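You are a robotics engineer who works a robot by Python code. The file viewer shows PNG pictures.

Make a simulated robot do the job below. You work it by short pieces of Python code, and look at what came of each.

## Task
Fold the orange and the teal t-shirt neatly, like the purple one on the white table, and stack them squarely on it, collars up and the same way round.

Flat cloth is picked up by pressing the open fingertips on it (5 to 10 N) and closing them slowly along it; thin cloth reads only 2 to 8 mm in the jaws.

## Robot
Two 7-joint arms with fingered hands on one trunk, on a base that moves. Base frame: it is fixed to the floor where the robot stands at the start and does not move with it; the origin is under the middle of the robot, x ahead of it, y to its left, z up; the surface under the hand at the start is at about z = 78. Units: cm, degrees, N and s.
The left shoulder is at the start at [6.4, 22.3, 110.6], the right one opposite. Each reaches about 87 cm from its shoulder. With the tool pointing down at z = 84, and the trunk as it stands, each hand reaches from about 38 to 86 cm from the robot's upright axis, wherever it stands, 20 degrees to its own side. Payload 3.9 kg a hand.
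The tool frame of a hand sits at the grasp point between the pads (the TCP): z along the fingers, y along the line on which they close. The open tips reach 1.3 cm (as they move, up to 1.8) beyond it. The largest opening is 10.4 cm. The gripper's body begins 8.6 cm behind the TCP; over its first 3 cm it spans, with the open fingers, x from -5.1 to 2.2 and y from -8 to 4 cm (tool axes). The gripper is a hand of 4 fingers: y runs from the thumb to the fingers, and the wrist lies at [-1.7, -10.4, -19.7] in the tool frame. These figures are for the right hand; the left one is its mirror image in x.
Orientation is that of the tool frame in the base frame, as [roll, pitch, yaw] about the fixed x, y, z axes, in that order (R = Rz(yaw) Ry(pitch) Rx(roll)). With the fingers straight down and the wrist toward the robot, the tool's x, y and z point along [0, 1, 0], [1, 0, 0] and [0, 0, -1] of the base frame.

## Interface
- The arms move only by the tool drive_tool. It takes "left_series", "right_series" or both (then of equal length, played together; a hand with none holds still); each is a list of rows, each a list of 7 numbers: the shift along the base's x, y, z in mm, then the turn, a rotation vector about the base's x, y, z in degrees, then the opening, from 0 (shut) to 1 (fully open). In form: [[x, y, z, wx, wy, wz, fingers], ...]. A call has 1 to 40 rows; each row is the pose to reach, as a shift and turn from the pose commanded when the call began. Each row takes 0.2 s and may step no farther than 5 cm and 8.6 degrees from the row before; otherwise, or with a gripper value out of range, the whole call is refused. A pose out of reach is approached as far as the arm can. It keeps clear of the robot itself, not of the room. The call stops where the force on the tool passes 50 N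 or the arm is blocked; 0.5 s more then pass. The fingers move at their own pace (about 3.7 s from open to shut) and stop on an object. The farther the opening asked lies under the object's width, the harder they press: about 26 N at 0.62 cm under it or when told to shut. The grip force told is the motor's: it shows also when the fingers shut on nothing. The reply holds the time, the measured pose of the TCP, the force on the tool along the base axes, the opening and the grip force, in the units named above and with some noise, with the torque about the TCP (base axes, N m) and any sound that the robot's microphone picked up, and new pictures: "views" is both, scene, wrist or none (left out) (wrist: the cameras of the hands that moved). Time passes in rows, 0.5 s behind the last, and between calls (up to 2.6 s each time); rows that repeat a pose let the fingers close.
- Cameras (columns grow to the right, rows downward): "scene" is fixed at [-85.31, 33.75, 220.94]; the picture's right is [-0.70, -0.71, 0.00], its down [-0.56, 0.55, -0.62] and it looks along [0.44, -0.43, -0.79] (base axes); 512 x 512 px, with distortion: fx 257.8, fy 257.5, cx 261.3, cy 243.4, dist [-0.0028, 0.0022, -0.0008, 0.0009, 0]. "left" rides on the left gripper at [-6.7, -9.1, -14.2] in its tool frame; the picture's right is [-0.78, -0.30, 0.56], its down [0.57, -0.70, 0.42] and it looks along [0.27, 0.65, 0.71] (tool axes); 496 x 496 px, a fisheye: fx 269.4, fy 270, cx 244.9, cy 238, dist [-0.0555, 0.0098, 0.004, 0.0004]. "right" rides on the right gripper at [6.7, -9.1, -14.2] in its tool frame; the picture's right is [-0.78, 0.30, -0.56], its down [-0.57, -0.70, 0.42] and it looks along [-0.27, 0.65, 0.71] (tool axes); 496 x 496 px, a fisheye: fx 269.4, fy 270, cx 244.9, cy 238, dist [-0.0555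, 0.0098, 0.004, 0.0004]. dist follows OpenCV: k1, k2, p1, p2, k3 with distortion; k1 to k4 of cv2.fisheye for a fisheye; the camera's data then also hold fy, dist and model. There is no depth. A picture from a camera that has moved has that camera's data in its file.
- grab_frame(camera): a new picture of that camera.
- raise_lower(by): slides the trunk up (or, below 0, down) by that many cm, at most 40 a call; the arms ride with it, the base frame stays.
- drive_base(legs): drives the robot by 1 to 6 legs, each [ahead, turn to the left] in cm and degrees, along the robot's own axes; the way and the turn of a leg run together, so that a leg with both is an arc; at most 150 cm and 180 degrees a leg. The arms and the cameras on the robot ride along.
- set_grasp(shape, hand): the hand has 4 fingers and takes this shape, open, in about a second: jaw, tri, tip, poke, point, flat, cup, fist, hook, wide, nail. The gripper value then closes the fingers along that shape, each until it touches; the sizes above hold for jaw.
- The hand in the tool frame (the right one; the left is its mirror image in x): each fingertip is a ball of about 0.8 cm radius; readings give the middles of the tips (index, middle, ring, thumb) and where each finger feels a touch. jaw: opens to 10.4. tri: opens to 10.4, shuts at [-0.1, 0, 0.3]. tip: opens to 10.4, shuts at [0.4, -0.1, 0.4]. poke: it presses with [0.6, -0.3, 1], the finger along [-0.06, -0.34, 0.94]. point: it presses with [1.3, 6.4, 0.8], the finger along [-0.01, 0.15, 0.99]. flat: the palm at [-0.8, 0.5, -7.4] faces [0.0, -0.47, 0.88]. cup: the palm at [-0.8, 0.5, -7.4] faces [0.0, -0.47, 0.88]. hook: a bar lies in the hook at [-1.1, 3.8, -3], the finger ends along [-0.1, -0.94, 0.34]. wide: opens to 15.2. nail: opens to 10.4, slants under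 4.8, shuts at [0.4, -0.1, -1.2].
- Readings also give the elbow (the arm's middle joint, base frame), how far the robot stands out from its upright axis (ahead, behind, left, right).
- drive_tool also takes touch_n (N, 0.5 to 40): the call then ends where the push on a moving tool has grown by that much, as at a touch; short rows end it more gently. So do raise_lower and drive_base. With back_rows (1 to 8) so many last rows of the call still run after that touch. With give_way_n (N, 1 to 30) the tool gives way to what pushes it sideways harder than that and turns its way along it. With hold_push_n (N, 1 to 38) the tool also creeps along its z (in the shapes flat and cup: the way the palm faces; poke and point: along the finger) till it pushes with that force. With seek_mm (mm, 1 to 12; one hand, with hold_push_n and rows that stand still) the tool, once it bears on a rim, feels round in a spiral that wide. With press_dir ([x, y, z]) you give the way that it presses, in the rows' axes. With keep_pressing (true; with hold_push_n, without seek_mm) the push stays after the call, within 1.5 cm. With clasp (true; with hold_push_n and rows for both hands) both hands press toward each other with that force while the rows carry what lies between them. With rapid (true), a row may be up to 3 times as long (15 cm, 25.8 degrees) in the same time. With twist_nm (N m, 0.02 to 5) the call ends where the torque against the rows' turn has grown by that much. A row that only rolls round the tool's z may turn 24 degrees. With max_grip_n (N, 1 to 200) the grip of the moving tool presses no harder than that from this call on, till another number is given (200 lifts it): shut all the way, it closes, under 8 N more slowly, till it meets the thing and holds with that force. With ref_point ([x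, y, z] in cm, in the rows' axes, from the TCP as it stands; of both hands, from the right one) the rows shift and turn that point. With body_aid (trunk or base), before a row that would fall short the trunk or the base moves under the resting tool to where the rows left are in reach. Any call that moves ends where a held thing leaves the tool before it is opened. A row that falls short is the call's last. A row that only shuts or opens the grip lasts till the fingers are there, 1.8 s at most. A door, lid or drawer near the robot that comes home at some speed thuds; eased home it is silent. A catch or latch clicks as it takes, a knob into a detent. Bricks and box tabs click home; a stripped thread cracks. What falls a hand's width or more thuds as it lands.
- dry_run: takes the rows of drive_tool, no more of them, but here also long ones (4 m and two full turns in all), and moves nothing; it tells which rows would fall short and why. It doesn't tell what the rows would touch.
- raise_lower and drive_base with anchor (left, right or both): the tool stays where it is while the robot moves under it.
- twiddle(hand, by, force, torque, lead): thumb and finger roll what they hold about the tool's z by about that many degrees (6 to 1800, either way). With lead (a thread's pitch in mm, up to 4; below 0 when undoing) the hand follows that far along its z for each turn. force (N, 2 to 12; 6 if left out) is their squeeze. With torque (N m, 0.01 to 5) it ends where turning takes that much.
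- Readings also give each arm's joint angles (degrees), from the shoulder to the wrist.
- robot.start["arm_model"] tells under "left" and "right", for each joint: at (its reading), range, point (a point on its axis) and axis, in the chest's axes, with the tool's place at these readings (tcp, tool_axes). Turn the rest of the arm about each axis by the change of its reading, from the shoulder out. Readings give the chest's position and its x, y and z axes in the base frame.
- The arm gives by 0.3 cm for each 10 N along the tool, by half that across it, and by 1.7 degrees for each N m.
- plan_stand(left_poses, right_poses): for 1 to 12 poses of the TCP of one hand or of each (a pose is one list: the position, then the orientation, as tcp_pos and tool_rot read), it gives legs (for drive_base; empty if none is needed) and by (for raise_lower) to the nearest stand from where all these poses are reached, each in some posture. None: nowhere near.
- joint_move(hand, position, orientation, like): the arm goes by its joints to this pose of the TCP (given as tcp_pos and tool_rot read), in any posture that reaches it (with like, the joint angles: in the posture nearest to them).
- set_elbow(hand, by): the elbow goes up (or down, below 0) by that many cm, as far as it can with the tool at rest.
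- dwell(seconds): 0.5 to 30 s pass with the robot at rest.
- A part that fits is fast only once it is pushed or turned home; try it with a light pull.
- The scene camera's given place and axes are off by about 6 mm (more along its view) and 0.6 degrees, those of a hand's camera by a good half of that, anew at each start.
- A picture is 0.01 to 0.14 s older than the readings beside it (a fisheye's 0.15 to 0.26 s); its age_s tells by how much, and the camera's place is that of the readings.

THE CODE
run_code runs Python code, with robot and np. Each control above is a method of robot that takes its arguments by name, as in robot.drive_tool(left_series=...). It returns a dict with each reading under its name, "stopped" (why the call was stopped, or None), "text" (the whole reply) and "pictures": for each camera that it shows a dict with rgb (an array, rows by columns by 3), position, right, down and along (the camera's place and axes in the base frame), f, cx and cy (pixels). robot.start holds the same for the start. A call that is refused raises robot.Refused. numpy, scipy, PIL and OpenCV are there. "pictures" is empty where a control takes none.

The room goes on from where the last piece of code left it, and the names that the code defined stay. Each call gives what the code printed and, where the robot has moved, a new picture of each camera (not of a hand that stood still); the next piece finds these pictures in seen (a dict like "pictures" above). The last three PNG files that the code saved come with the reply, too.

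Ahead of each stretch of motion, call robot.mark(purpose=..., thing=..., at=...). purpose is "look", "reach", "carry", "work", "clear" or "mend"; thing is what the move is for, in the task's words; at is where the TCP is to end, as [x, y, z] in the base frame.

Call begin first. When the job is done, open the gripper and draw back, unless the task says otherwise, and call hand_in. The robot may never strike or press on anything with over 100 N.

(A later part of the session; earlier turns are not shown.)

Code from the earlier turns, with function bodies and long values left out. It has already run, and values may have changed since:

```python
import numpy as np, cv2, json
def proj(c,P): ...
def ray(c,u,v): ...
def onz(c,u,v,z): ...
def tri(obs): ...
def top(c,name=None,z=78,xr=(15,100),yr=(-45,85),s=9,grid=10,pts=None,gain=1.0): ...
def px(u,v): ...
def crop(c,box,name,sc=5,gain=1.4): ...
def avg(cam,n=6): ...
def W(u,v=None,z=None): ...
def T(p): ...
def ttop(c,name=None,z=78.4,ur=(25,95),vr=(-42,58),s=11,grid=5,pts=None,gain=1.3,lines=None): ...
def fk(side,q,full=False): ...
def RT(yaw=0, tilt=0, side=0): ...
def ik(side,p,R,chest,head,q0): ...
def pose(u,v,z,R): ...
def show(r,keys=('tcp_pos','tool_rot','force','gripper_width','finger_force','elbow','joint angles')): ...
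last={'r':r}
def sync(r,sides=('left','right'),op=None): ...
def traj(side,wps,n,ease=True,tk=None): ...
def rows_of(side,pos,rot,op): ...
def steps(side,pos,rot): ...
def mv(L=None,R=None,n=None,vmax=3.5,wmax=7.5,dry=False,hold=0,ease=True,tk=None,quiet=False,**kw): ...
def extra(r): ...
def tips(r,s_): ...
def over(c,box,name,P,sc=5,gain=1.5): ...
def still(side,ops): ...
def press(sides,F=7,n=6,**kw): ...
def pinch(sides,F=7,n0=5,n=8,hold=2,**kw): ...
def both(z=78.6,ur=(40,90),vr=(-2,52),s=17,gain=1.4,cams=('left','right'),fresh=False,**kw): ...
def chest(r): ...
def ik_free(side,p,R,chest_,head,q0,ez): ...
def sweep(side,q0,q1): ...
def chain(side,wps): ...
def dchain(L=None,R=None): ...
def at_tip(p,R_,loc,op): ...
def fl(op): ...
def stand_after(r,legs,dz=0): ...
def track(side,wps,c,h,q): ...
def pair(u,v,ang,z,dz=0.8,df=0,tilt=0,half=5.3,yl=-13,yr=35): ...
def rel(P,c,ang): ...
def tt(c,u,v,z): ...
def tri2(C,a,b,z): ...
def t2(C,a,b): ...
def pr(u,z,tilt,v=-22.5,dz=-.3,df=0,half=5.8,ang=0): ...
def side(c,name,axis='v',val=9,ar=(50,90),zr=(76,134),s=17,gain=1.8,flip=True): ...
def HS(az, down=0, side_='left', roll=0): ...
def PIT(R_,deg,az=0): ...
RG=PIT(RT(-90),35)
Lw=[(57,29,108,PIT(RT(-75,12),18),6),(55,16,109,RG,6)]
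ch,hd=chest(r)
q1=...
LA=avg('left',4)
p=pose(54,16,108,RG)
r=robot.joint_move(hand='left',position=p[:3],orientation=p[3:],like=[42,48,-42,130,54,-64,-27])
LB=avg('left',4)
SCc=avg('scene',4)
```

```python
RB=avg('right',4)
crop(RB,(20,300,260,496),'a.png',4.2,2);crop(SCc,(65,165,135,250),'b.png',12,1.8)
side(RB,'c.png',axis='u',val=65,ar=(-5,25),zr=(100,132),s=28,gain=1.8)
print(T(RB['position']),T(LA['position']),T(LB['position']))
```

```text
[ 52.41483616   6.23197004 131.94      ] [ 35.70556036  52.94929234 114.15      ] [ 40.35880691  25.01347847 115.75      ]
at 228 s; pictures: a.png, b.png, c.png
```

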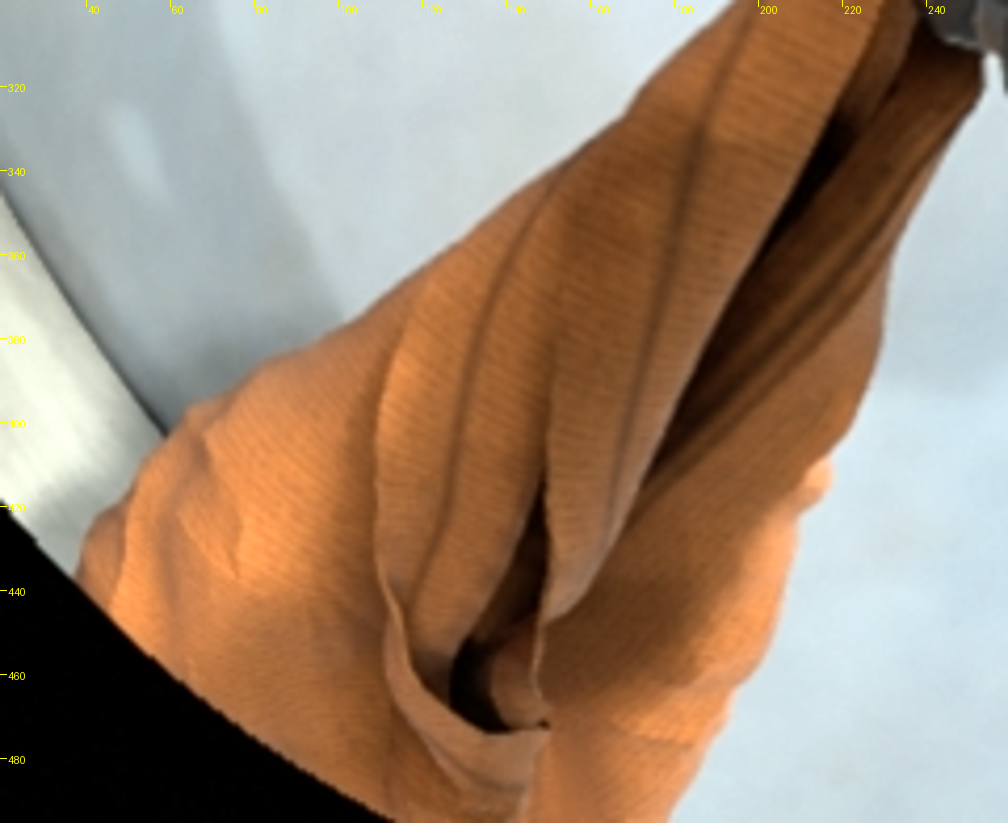

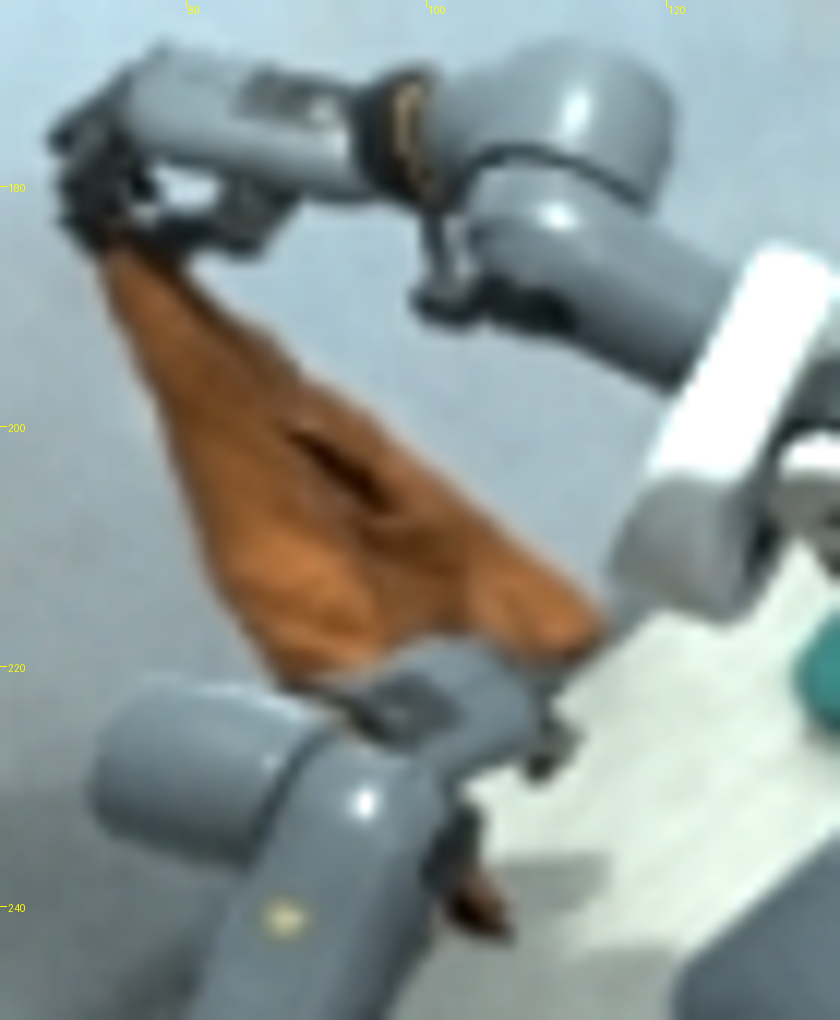

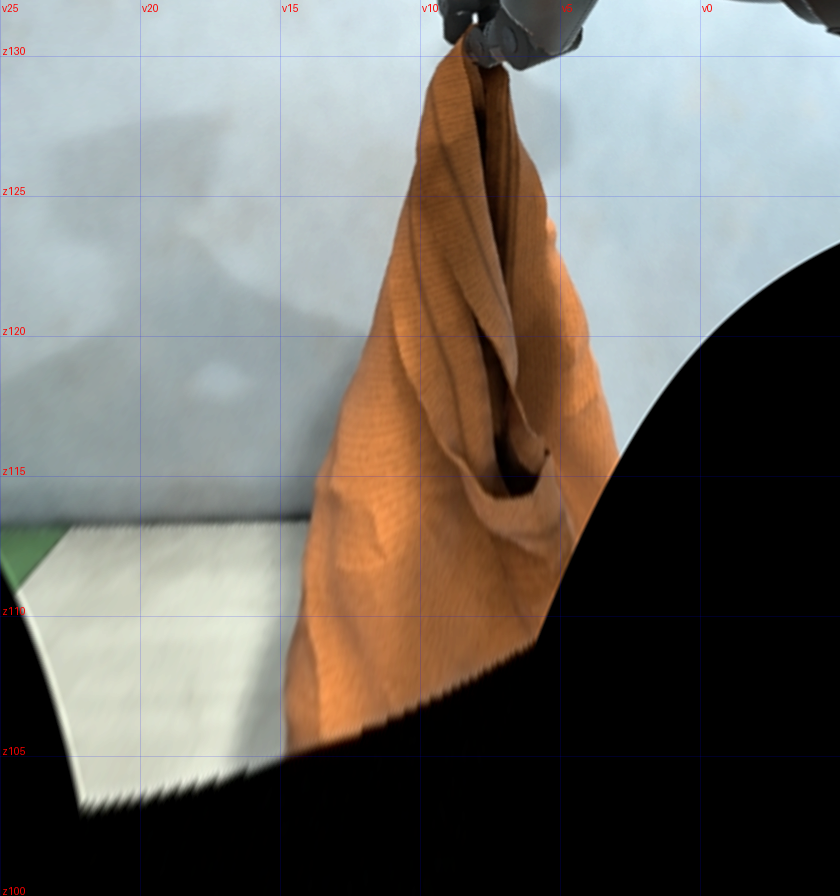

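```python
pa=proj(LA,W(63.5,10,114.7))
for obs in ([(RB,140,474),(SCc,96,207)],[(RB,140,474),(LA,*pa)],[(RB,140,474),(LA,*pa),(SCc,96,207)]):
    P,e=tri(obs);print(np.round(T(P),1),e)
Lw=[(56,9,115.5,RG,6),(60,7,115,RG,6)]
mv(Lw,None,dry=True)
dchain([Lw[0],Lw[1],(66.5,7,113.5,RG),(66,14,120,PIT(RT(-65,15),20)),(66,30,127,RT(-30,45))],[(70.2,8.9,129.7,RT(30,50))]*3+[(68,8,128,RT(28,50)),(66,8,127,RT(25,50))])
```

```text
[ 68.5   7.  111.9] [array([ -3.6, -16.5]), array([ 3.2, -0. ])]
[ 65.7   6.  114.5] [array([ 1. , -4.5]), array([ 2. , -0.3])]
[ 65.7   7.4 114.6] [array([-13.2, -17.5]), array([-1.3,  1.6]), array([ 3.5, -1.3])]
rows 8 [[3.2, 0.1]] every row is in reach
left fingertips at the last pose, as now bent (base frame): [[56.4, 18.9, 114.1], [58.1, 19.3, 115.3], [59.5, 19.7, 116.9], [55.4, 25.6, 114.8]]
['every row is in reach']
at 228 s; pictures: scene
```

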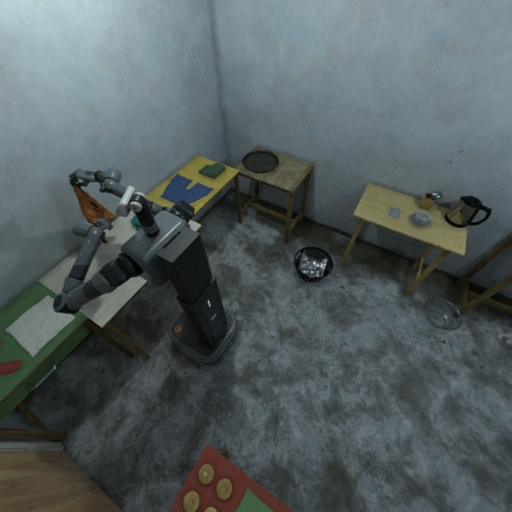

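```python
import inspect
from PIL import Image
C={k:avg(k,3) for k in ('left','right','scene')}
for k in C:
    Image.fromarray(np.clip(C[k]['rgb'],0,255).astype(np.uint8)).resize((992,992),Image.LANCZOS).save(k+'_now.png')
```

```text
at 228 s; pictures: left_now.png, right_now.png, scene_now.png
```

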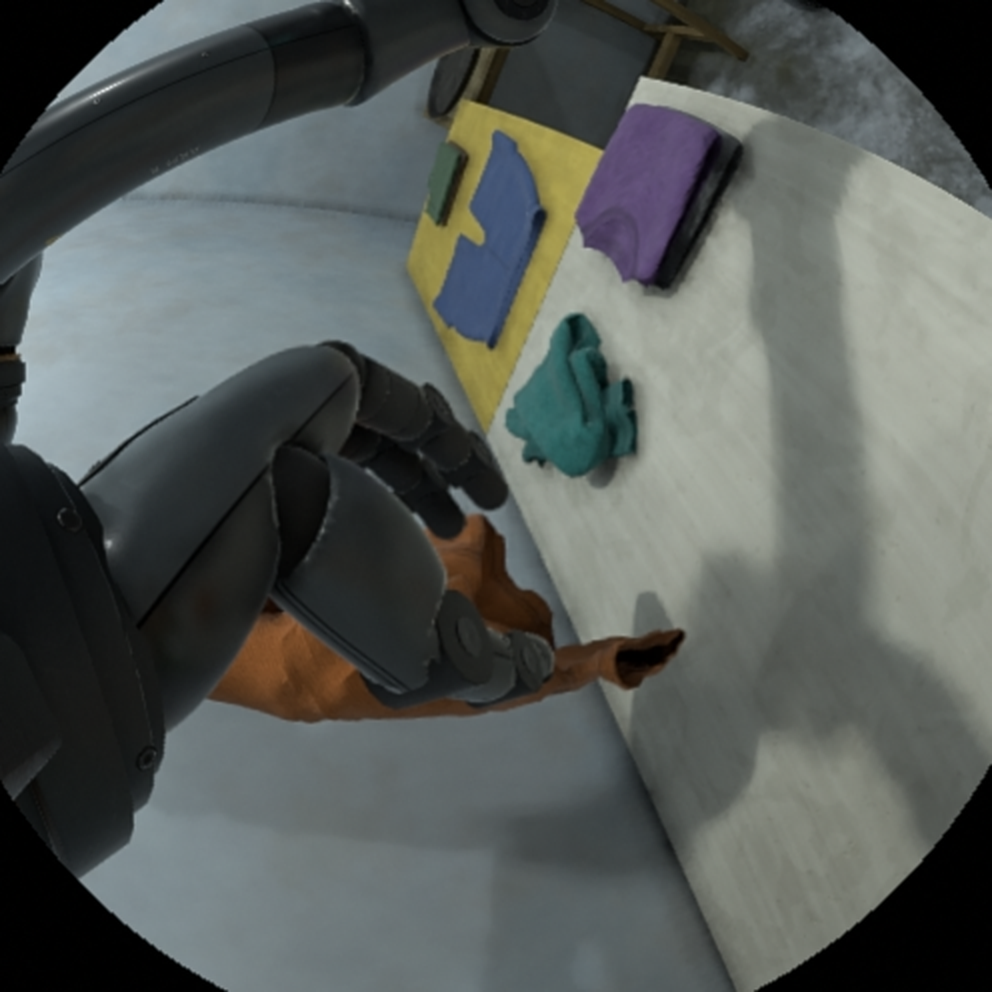

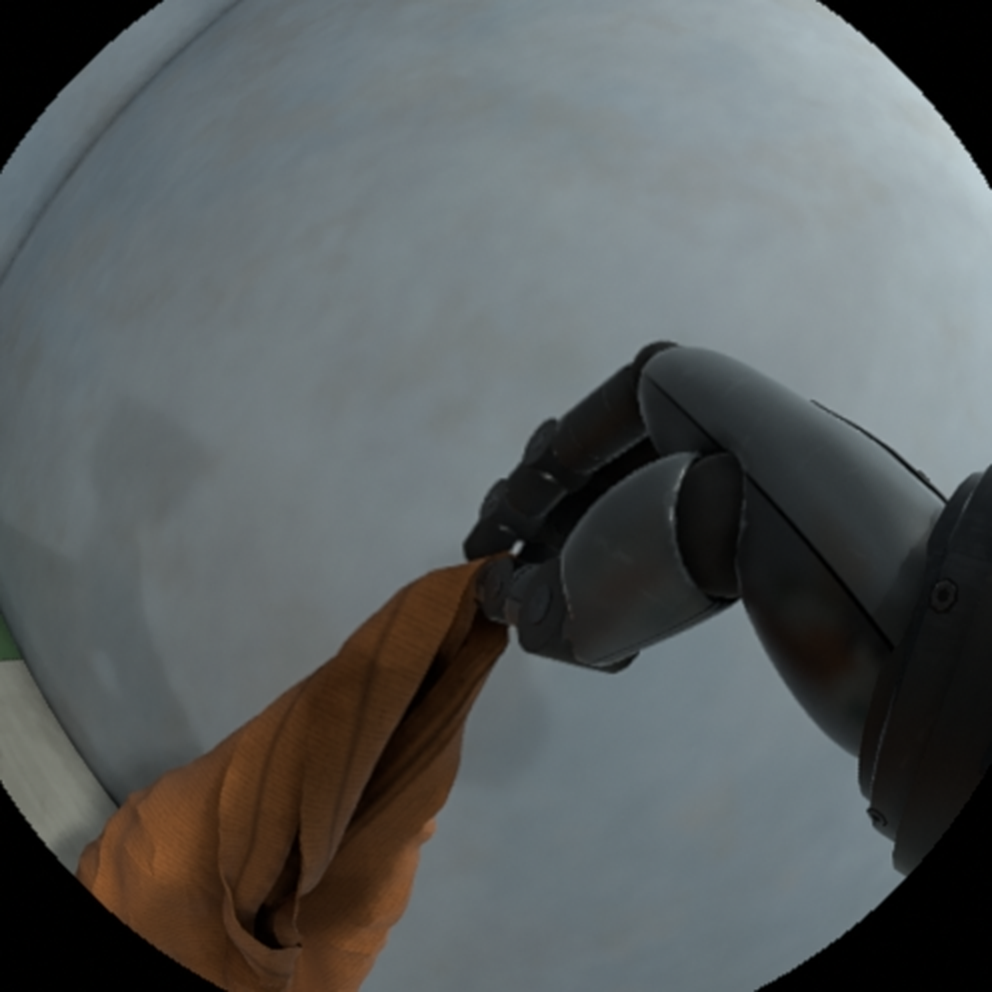

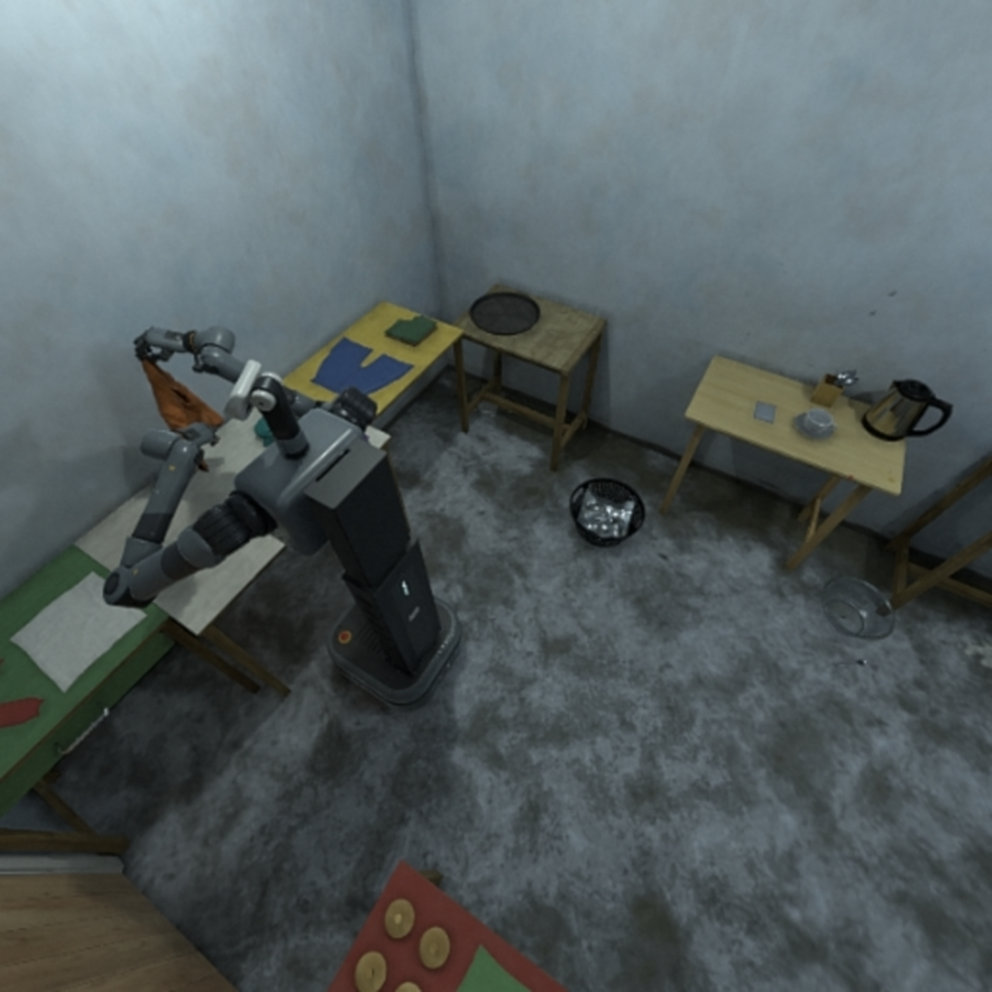

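```python
robot.mark(purpose="mend",thing="orange t-shirt hem",at=list(W(66.5,7,113.5)))
r=mv([(56,9,115.5,RG,6),(60,7,115,RG,6)])
C={k:avg(k,3) for k in ('left','right','scene')}
crop(C['right'],(0,250,280,496),'a.png',sc=3.6,gain=1.8)
crop(C['left'],(60,150,400,450),'b.png',sc=3,gain=1.6)
crop(C['scene'],(50,150,150,250),'c.png',sc=9,gain=1.6)
print(np.round([T(p) for p in tips(r,'left')],1))
```

```text
t 229.9 stopped: None base [-1.08, 13.42, 15.1] chest [-1.38, 13.42, 124.51]
left T [ 60.01   7.01 114.98] rot [-179.6, -35.2, 14.4] F [0.1, 0.1, 0.0] w 5.86 ff 0.1 elb [ 36.  46. 116.] q [60.9, 35.2, -44.2, 114.0, 56.0, -70.4, -23.6]
right T [ 70.2    8.9  129.67] rot [130.2, -0.1, 135.2] F [-0.4, -0.3, -0.4] w 0.58 ff 26.2 elb [ 33. -13. 107.] q [44.1, 16.1, -11.1, 111.4, 23.4, -59.0, 11.8]
[[ 59.5   3.2 114.1]
 [ 61.1   3.3 115.3]
 [ 62.7   3.2 116.9]
 [ 60.2  10.8 114.9]]
at 230 s; pictures: scene, left, a.png, b.png, c.png
```

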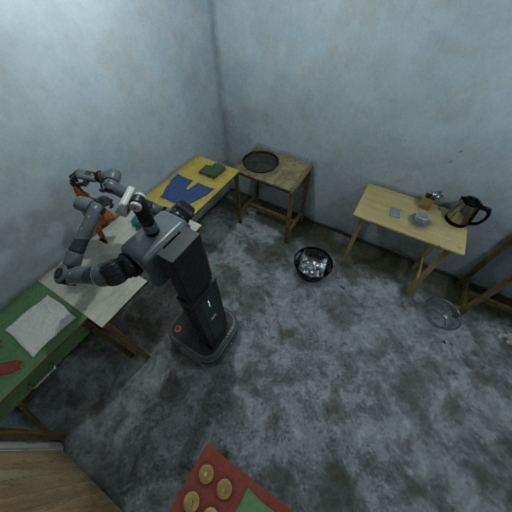

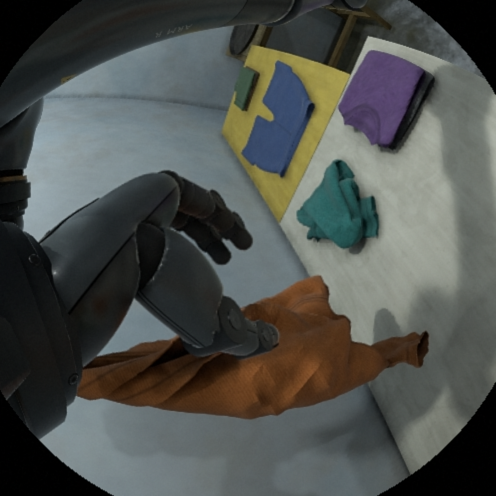

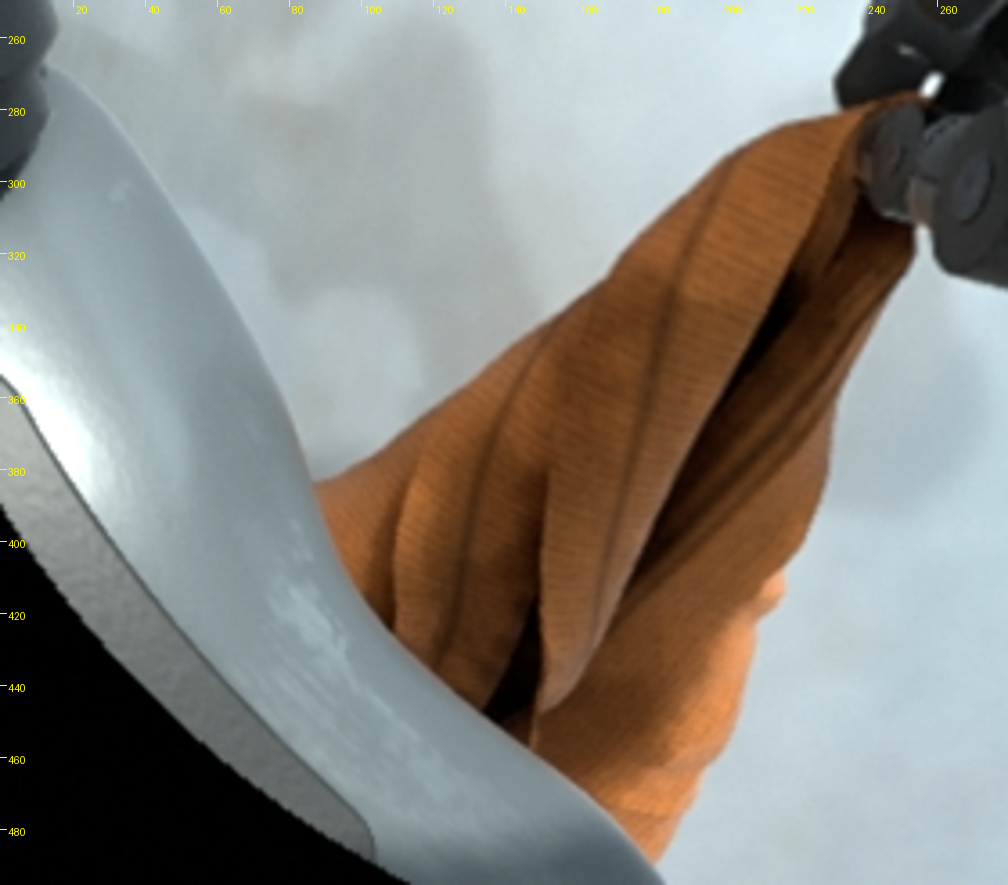

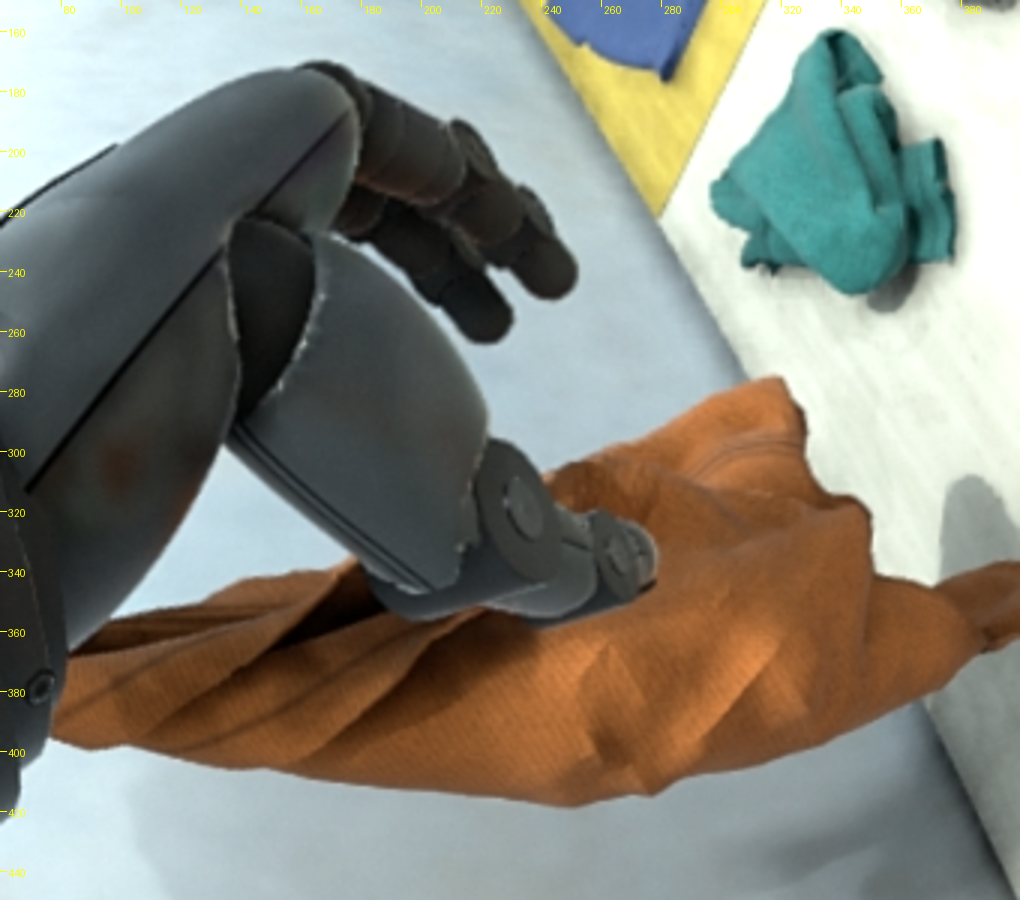

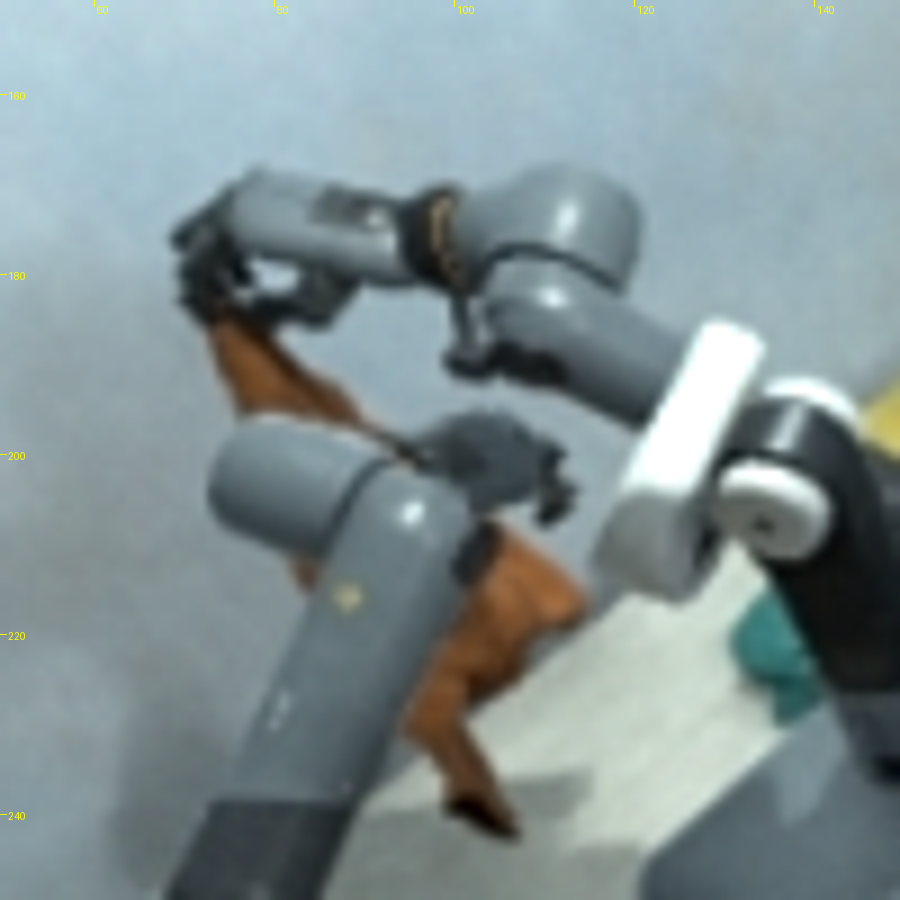

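```python
r=mv([(66.3,6.8,113.8,RG,5.6)])
C={k:avg(k,3) for k in ('left','right','scene')}
crop(C['right'],(0,250,280,496),'a.png',sc=3.6,gain=1.8)
crop(C['left'],(60,150,400,450),'b.png',sc=3,gain=1.6)
crop(C['scene'],(50,150,150,250),'c.png',sc=9,gain=1.6)
print(np.round([T(p) for p in tips(r,'left')],1));extra(r)
```

```text
t 230.9 stopped: None base [-1.08, 13.42, 15.1] chest [-1.45, 13.43, 124.52]
left T [ 66.26   6.84 113.91] rot [-179.6, -35.3, 14.4] F [0.0, 0.0, 0.4] w 5.6 ff 0.1 elb [ 37.  44. 117.] q [64.5, 31.6, -45.0, 99.7, 59.1, -65.5, -32.3]
right T [ 70.14   8.91 129.71] rot [130.2, -0.1, 135.2] F [-0.3, -0.3, -0.3] w 0.58 ff 25.9 elb [ 33. -13. 107.] q [44.1, 16.1, -11.1, 111.4, 23.4, -58.9, 11.8]
[[ 65.7   3.3 113. ]
 [ 67.4   3.2 114.2]
 [ 68.9   3.2 115.8]
 [ 66.5  10.5 113.7]]
   left_force: [0.0, 0.0, 0.4]
   left_moment: [0.02, 0.04, -0.02]
   left_fingertips: [[-0.99, 3.6, 0.39], [1.13, 3.65, 0.38], [3.31, 3.59, -0.01], [0.02, -3.67, 0.33]]
   right_force: [-0.3, -0.3, -0.3]
   right_moment: [0.01, 0.0, 0.01]
   right_fingertips: [[0.77, 0.97, 0.34], [-1.15, 0.98, 0.3], [-2.99, 0.6, 0.0], [-0.1, -0.1, -0.07]]
   left joints allow a turn about the tool's z of: [50.0, -100.0]
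at 233 s; pictures: scene, left, a.png, b.png, c.png
```

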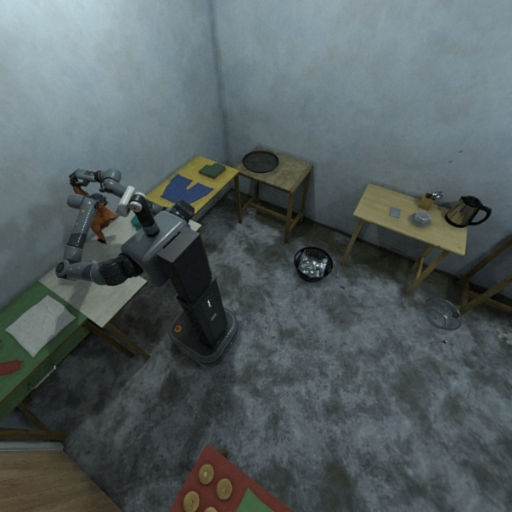

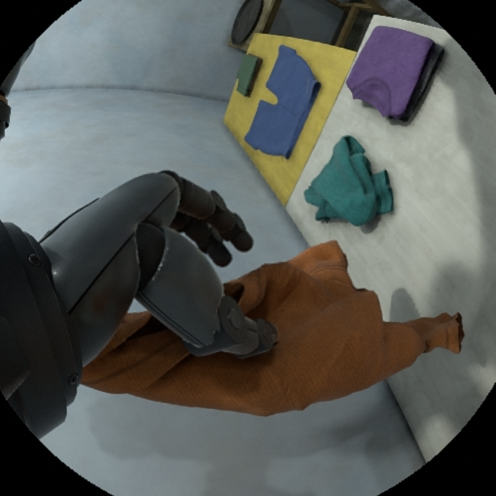

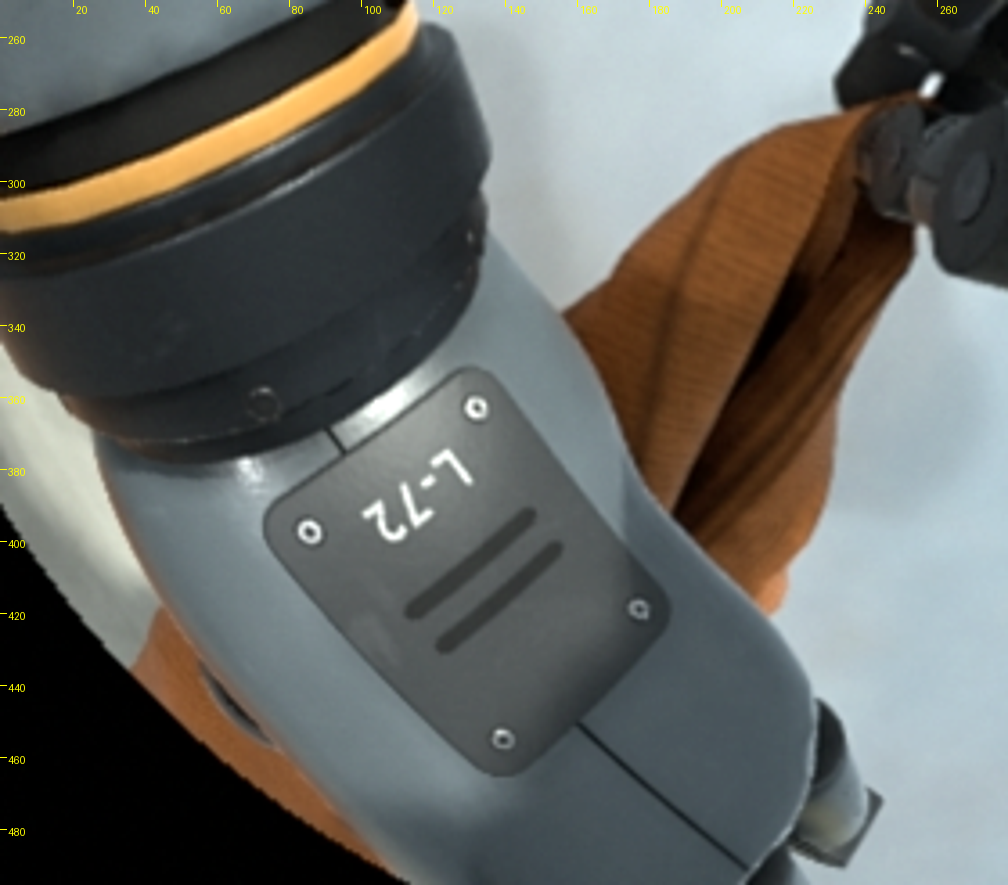

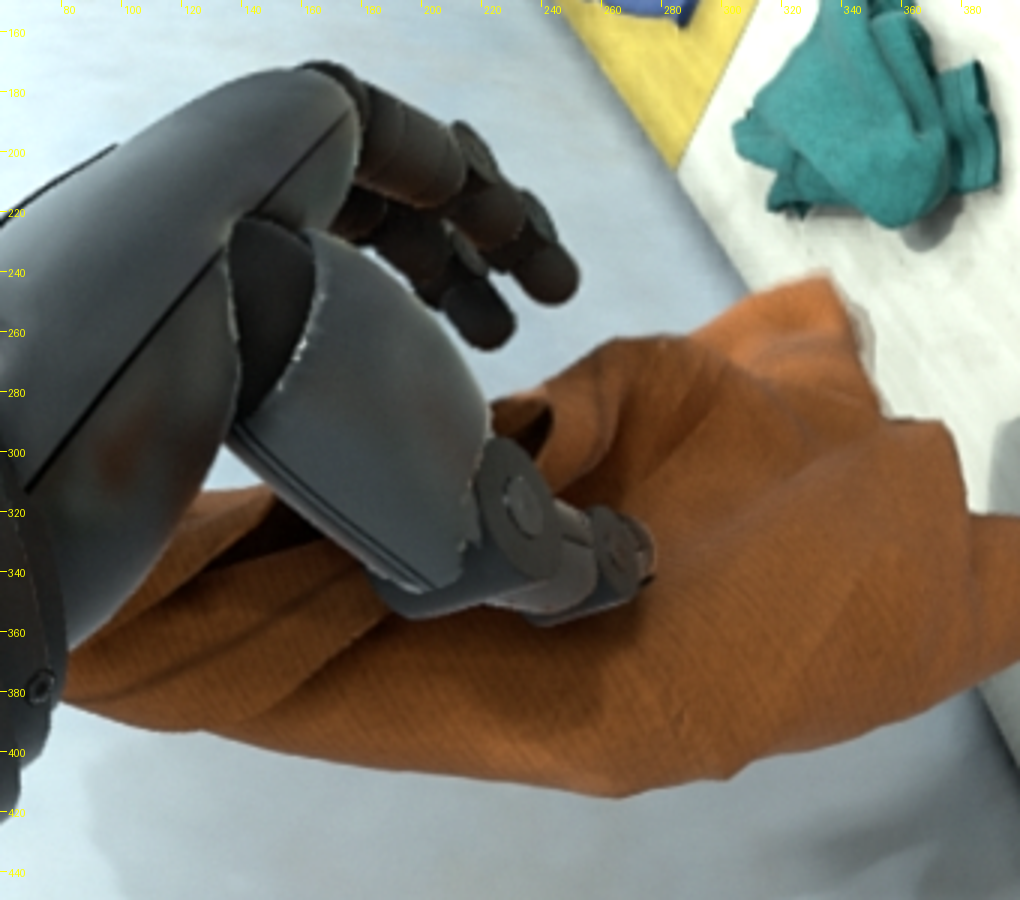

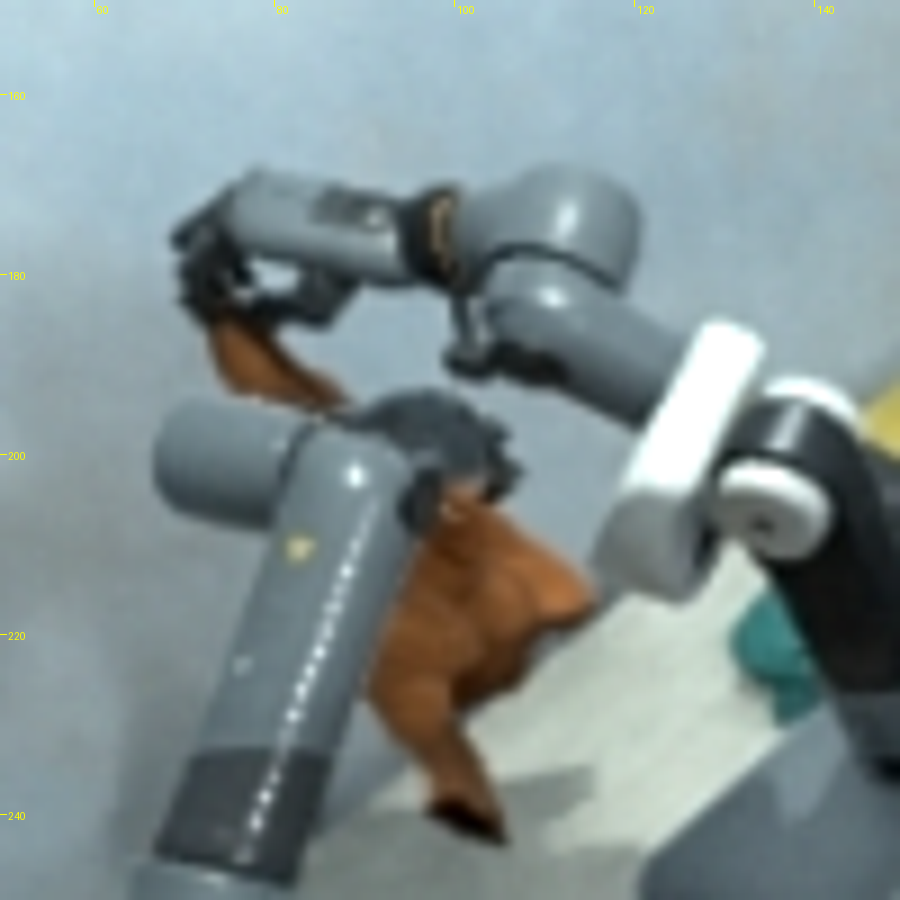

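```python
for a,b in (((243,287),(99.5,206)),((333,241),(115,216.5)),((462,351),(105,242.5))):
    P,e=tri([(C['left'],*a),(C['scene'],*b)]);print(np.round(T(P),1),np.round(e,1))
tp=tips(r,'left')
over(C['left'],(180,220,320,360),'b.png',list(tp)+[np.array(r['left_tcp_pos'])],sc=7,gain=2.2)
Cs=avg('scene',10)
over(Cs,(80,185,120,225),'c.png',list(tp)+[np.array(r['left_tcp_pos'])],sc=22,gain=2.0)
print(np.round(T(C['left']['position']),1))
```

```text
[ 64.9   7.6 114.9] [[-2.4  2.4]
 [ 0.4  0.2]]
[ 65.5   2.9 102.7] [[ 6.9  1. ]
 [-0.1 -1.1]]
[65.7 18.3 91.1] [[ 1.1 -8.7]
 [-1.8  0.2]]
[ 52.6  15.9 121.6]
at 233 s; pictures: b.png, c.png
```

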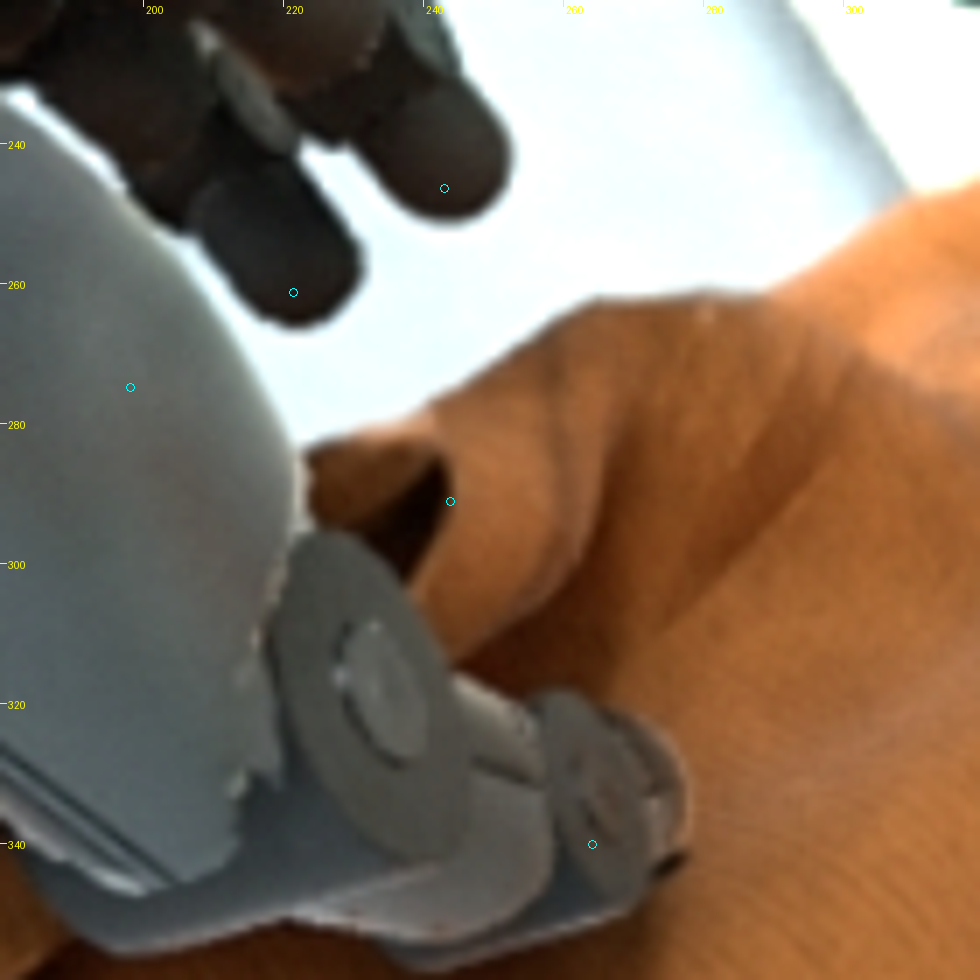

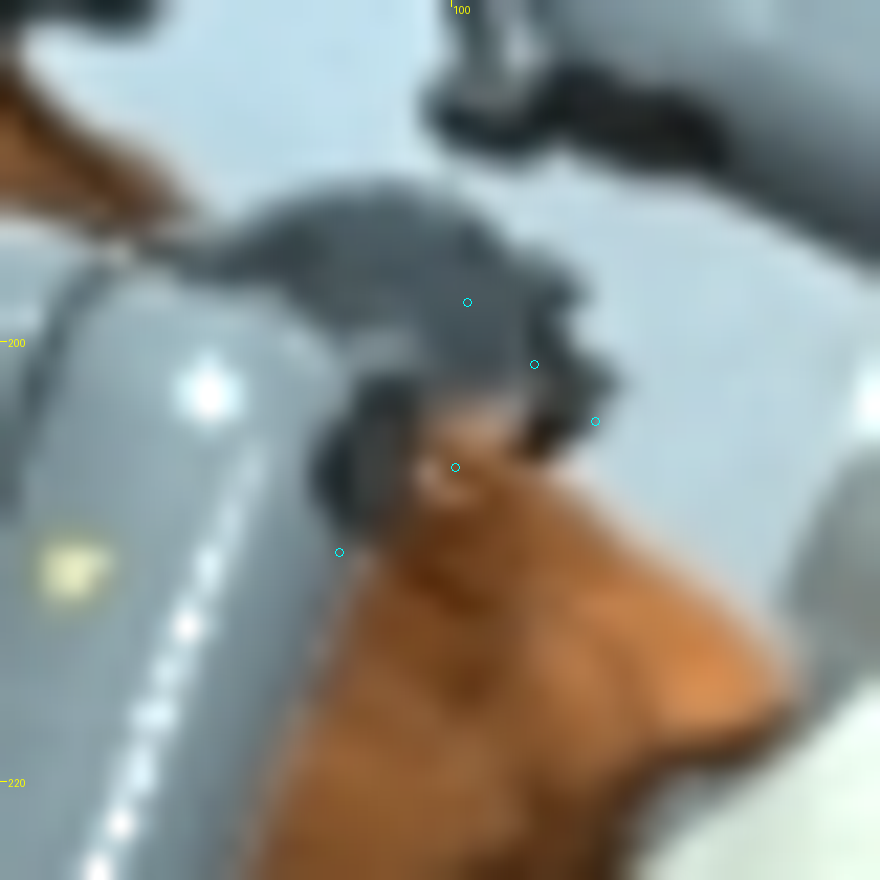

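```python
r=mv([(66.6,6.8,112.9,RG,4.2),(66.7,6.8,112.7,RG,0)],n=9,hold=4)
C={k:avg(k,3) for k in ('left','right','scene')}
crop(C['left'],(60,150,400,450),'b.png',sc=3,gain=1.8)
extra(r)
```

```text
t 236.6 stopped: None base [-1.08, 13.42, 15.1] chest [-1.38, 13.42, 124.52]
left T [ 66.73   6.82 112.77] rot [-179.6, -35.3, 14.4] F [0.1, 0.2, 0.5] w 0.43 ff 25.7 elb [ 37.  43. 117.] q [63.7, 31.3, -45.7, 98.8, 58.5, -64.3, -32.9]
right T [ 70.22   8.88 129.66] rot [130.2, -0.1, 135.2] F [-0.4, -0.1, -0.4] w 0.58 ff 25.9 elb [ 33. -13. 107.] q [44.1, 16.1, -11.1, 111.4, 23.4, -58.9, 11.8]
   left_force: [0.1, 0.2, 0.5]
   left_mean force: [0.09, 0.13, 0.34]
   left_moment: [0.01, 0.06, -0.03]
   left_fingertips: [[-0.85, 1.01, 0.35], [1.09, 0.87, 0.31], [2.97, 0.48, 0.06], [-0.14, -0.36, 0.0]]
   right_force: [-0.4, -0.1, -0.4]
   right_mean force: [-0.42, -0.17, -0.38]
   right_moment: [0.0, 0.0, -0.04]
   right_fingertips: [[0.77, 0.97, 0.34], [-1.15, 0.98, 0.3], [-2.99, 0.6, 0.0], [-0.1, -0.1, -0.07]]
   left joints allow a turn about the tool's z of: [50.0, -110.0]
at 238 s; pictures: scene, left, b.png
```

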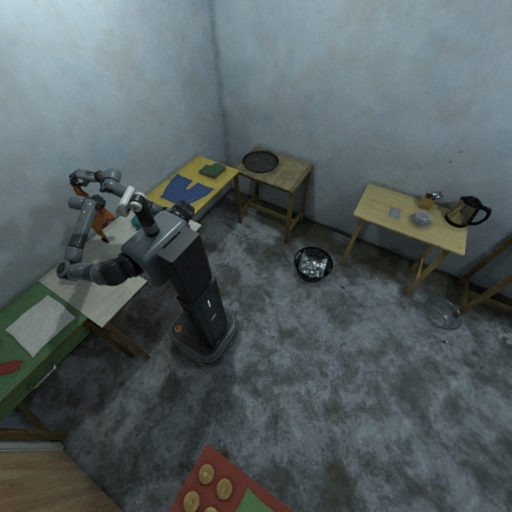

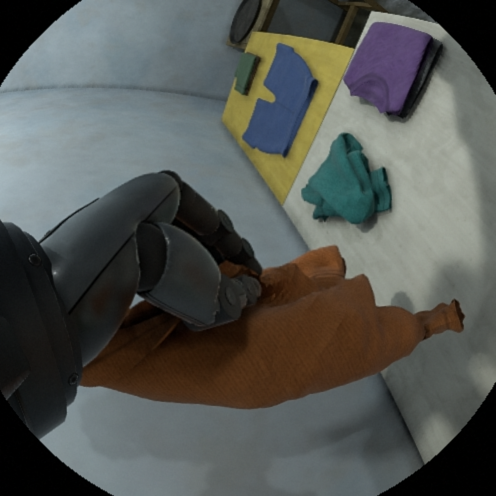

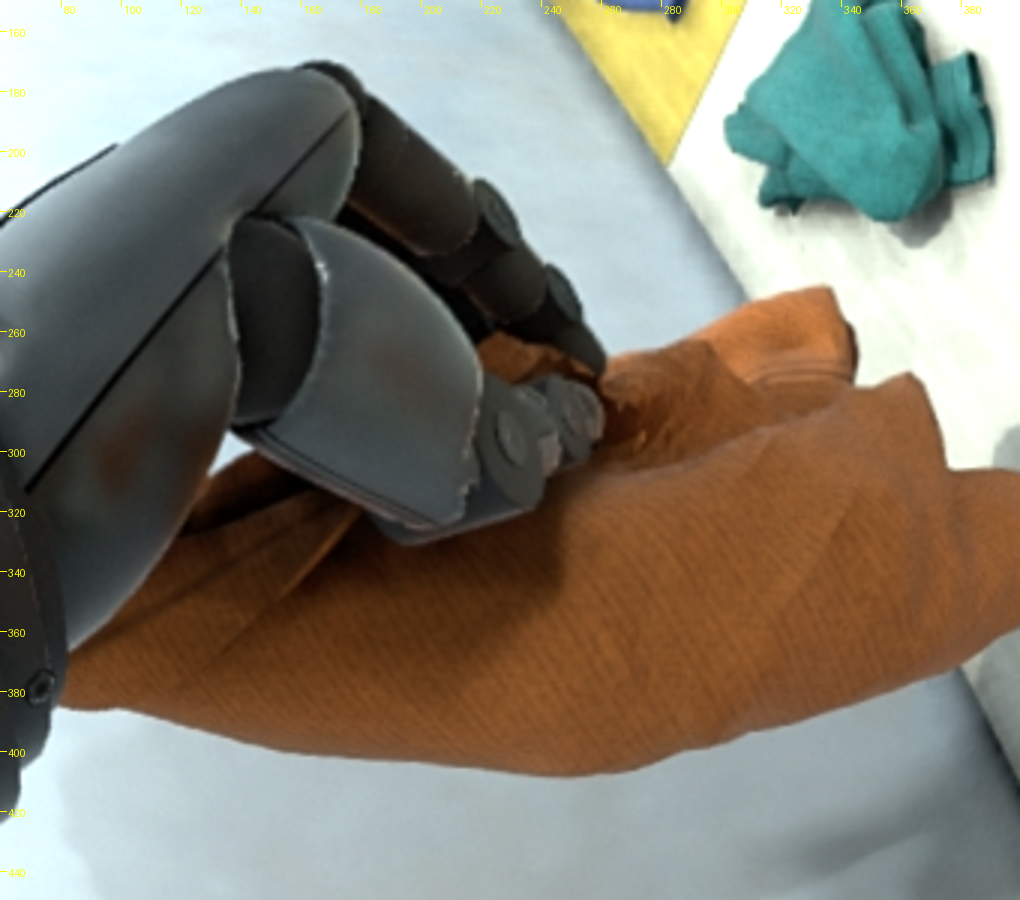

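```python
Lw=[(64.5,15,118,PIT(RT(-65,15),20),0),(66,27.5,127,RT(-30,45),0)]
Rw=[(68,8.5,129,RT(28,50),0),(66,7.5,127,RT(25,50),0)]
d=mv(Lw,Rw,dry=True,vmax=2.5)
if 'every row' in d['text']:
    robot.mark(purpose="mend",thing="orange t-shirt",at=list(W(66,27.5,127)))
    r=mv(Lw,Rw,vmax=2.5,hold=2)
    extra(r)
    C={k:avg(k,3) for k in ('left','right','scene')}
    crop(C['right'],(0,150,346,496),'a.png',sc=2.8,gain=1.8)
    crop(C['left'],(150,150,496,496),'b.png',sc=2.8,gain=1.8)
    crop(C['scene'],(20,160,130,270),'c.png',sc=9,gain=1.6)
```

```text
rows 15 [[2.4, 6.8], [0.5, 0.5]] every row is in reach
left fingertips at the last pose, as now bent (base frame): [[57.4, 42.5, 127.5], [57.8, 44.4, 127.5], [57.8, 46.4, 127.3], [56.4, 43.5, 126.8]]
right fingertips at the last pose, as now bent (base frame): [[62.1, 25.4, 127.5], [63.3, 23.9, 127.5], [64.1, 22.1, 127.4], [61.9, 24.0, 126.9]]
left resync, off by 0.87
right resync, off by 0.91
t 241.6 stopped: None base [-1.08, 13.42, 15.1] chest [-1.39, 13.43, 124.52]
left T [ 65.71  26.69 126.89] rot [135.3, -0.6, 73.2] F [3.0, -21.4, -0.5] w 0.23 ff 26.1 elb [ 27.  52. 109.] q [34.2, 40.8, -8.7, 122.7, 43.3, -55.7, 16.8]
right T [ 66.04   8.4  126.9 ] rot [130.1, -0.1, 131.1] F [-3.5, 21.2, 0.5] w 0.38 ff 26.2 elb [ 30. -13. 103.] q [35.4, 14.2, -14.6, 121.4, 12.9, -61.4, 16.4]
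   left_force: [3.0, -21.4, -0.5]
   left_mean force: [3.06, -21.29, -0.61]
   left_moment: [0.26, 0.09, -0.64]
   left_fingertips: [[-0.67, 0.83, 0.34], [1.05, 0.91, 0.43], [3.02, 0.6, 0.12], [0.12, -0.29, -0.04]]
   right_force: [-3.5, 21.2, 0.5]
   right_mean force: [-3.52, 21.14, 0.42]
   right_moment: [-0.01, 0.0, 0.12]
   right_fingertips: [[0.82, 1.63, 0.51], [-1.13, 1.13, 0.36], [-3.0, 0.51, -0.06], [0.21, 0.48, -0.2]]
   left joints allow a turn about the tool's z of: [200.0, -110.0]
   right joints allow a turn about the tool's z of: [50.0, -230.0]
at 243 s; pictures: scene, right, left, a.png, b.png, c.png
```

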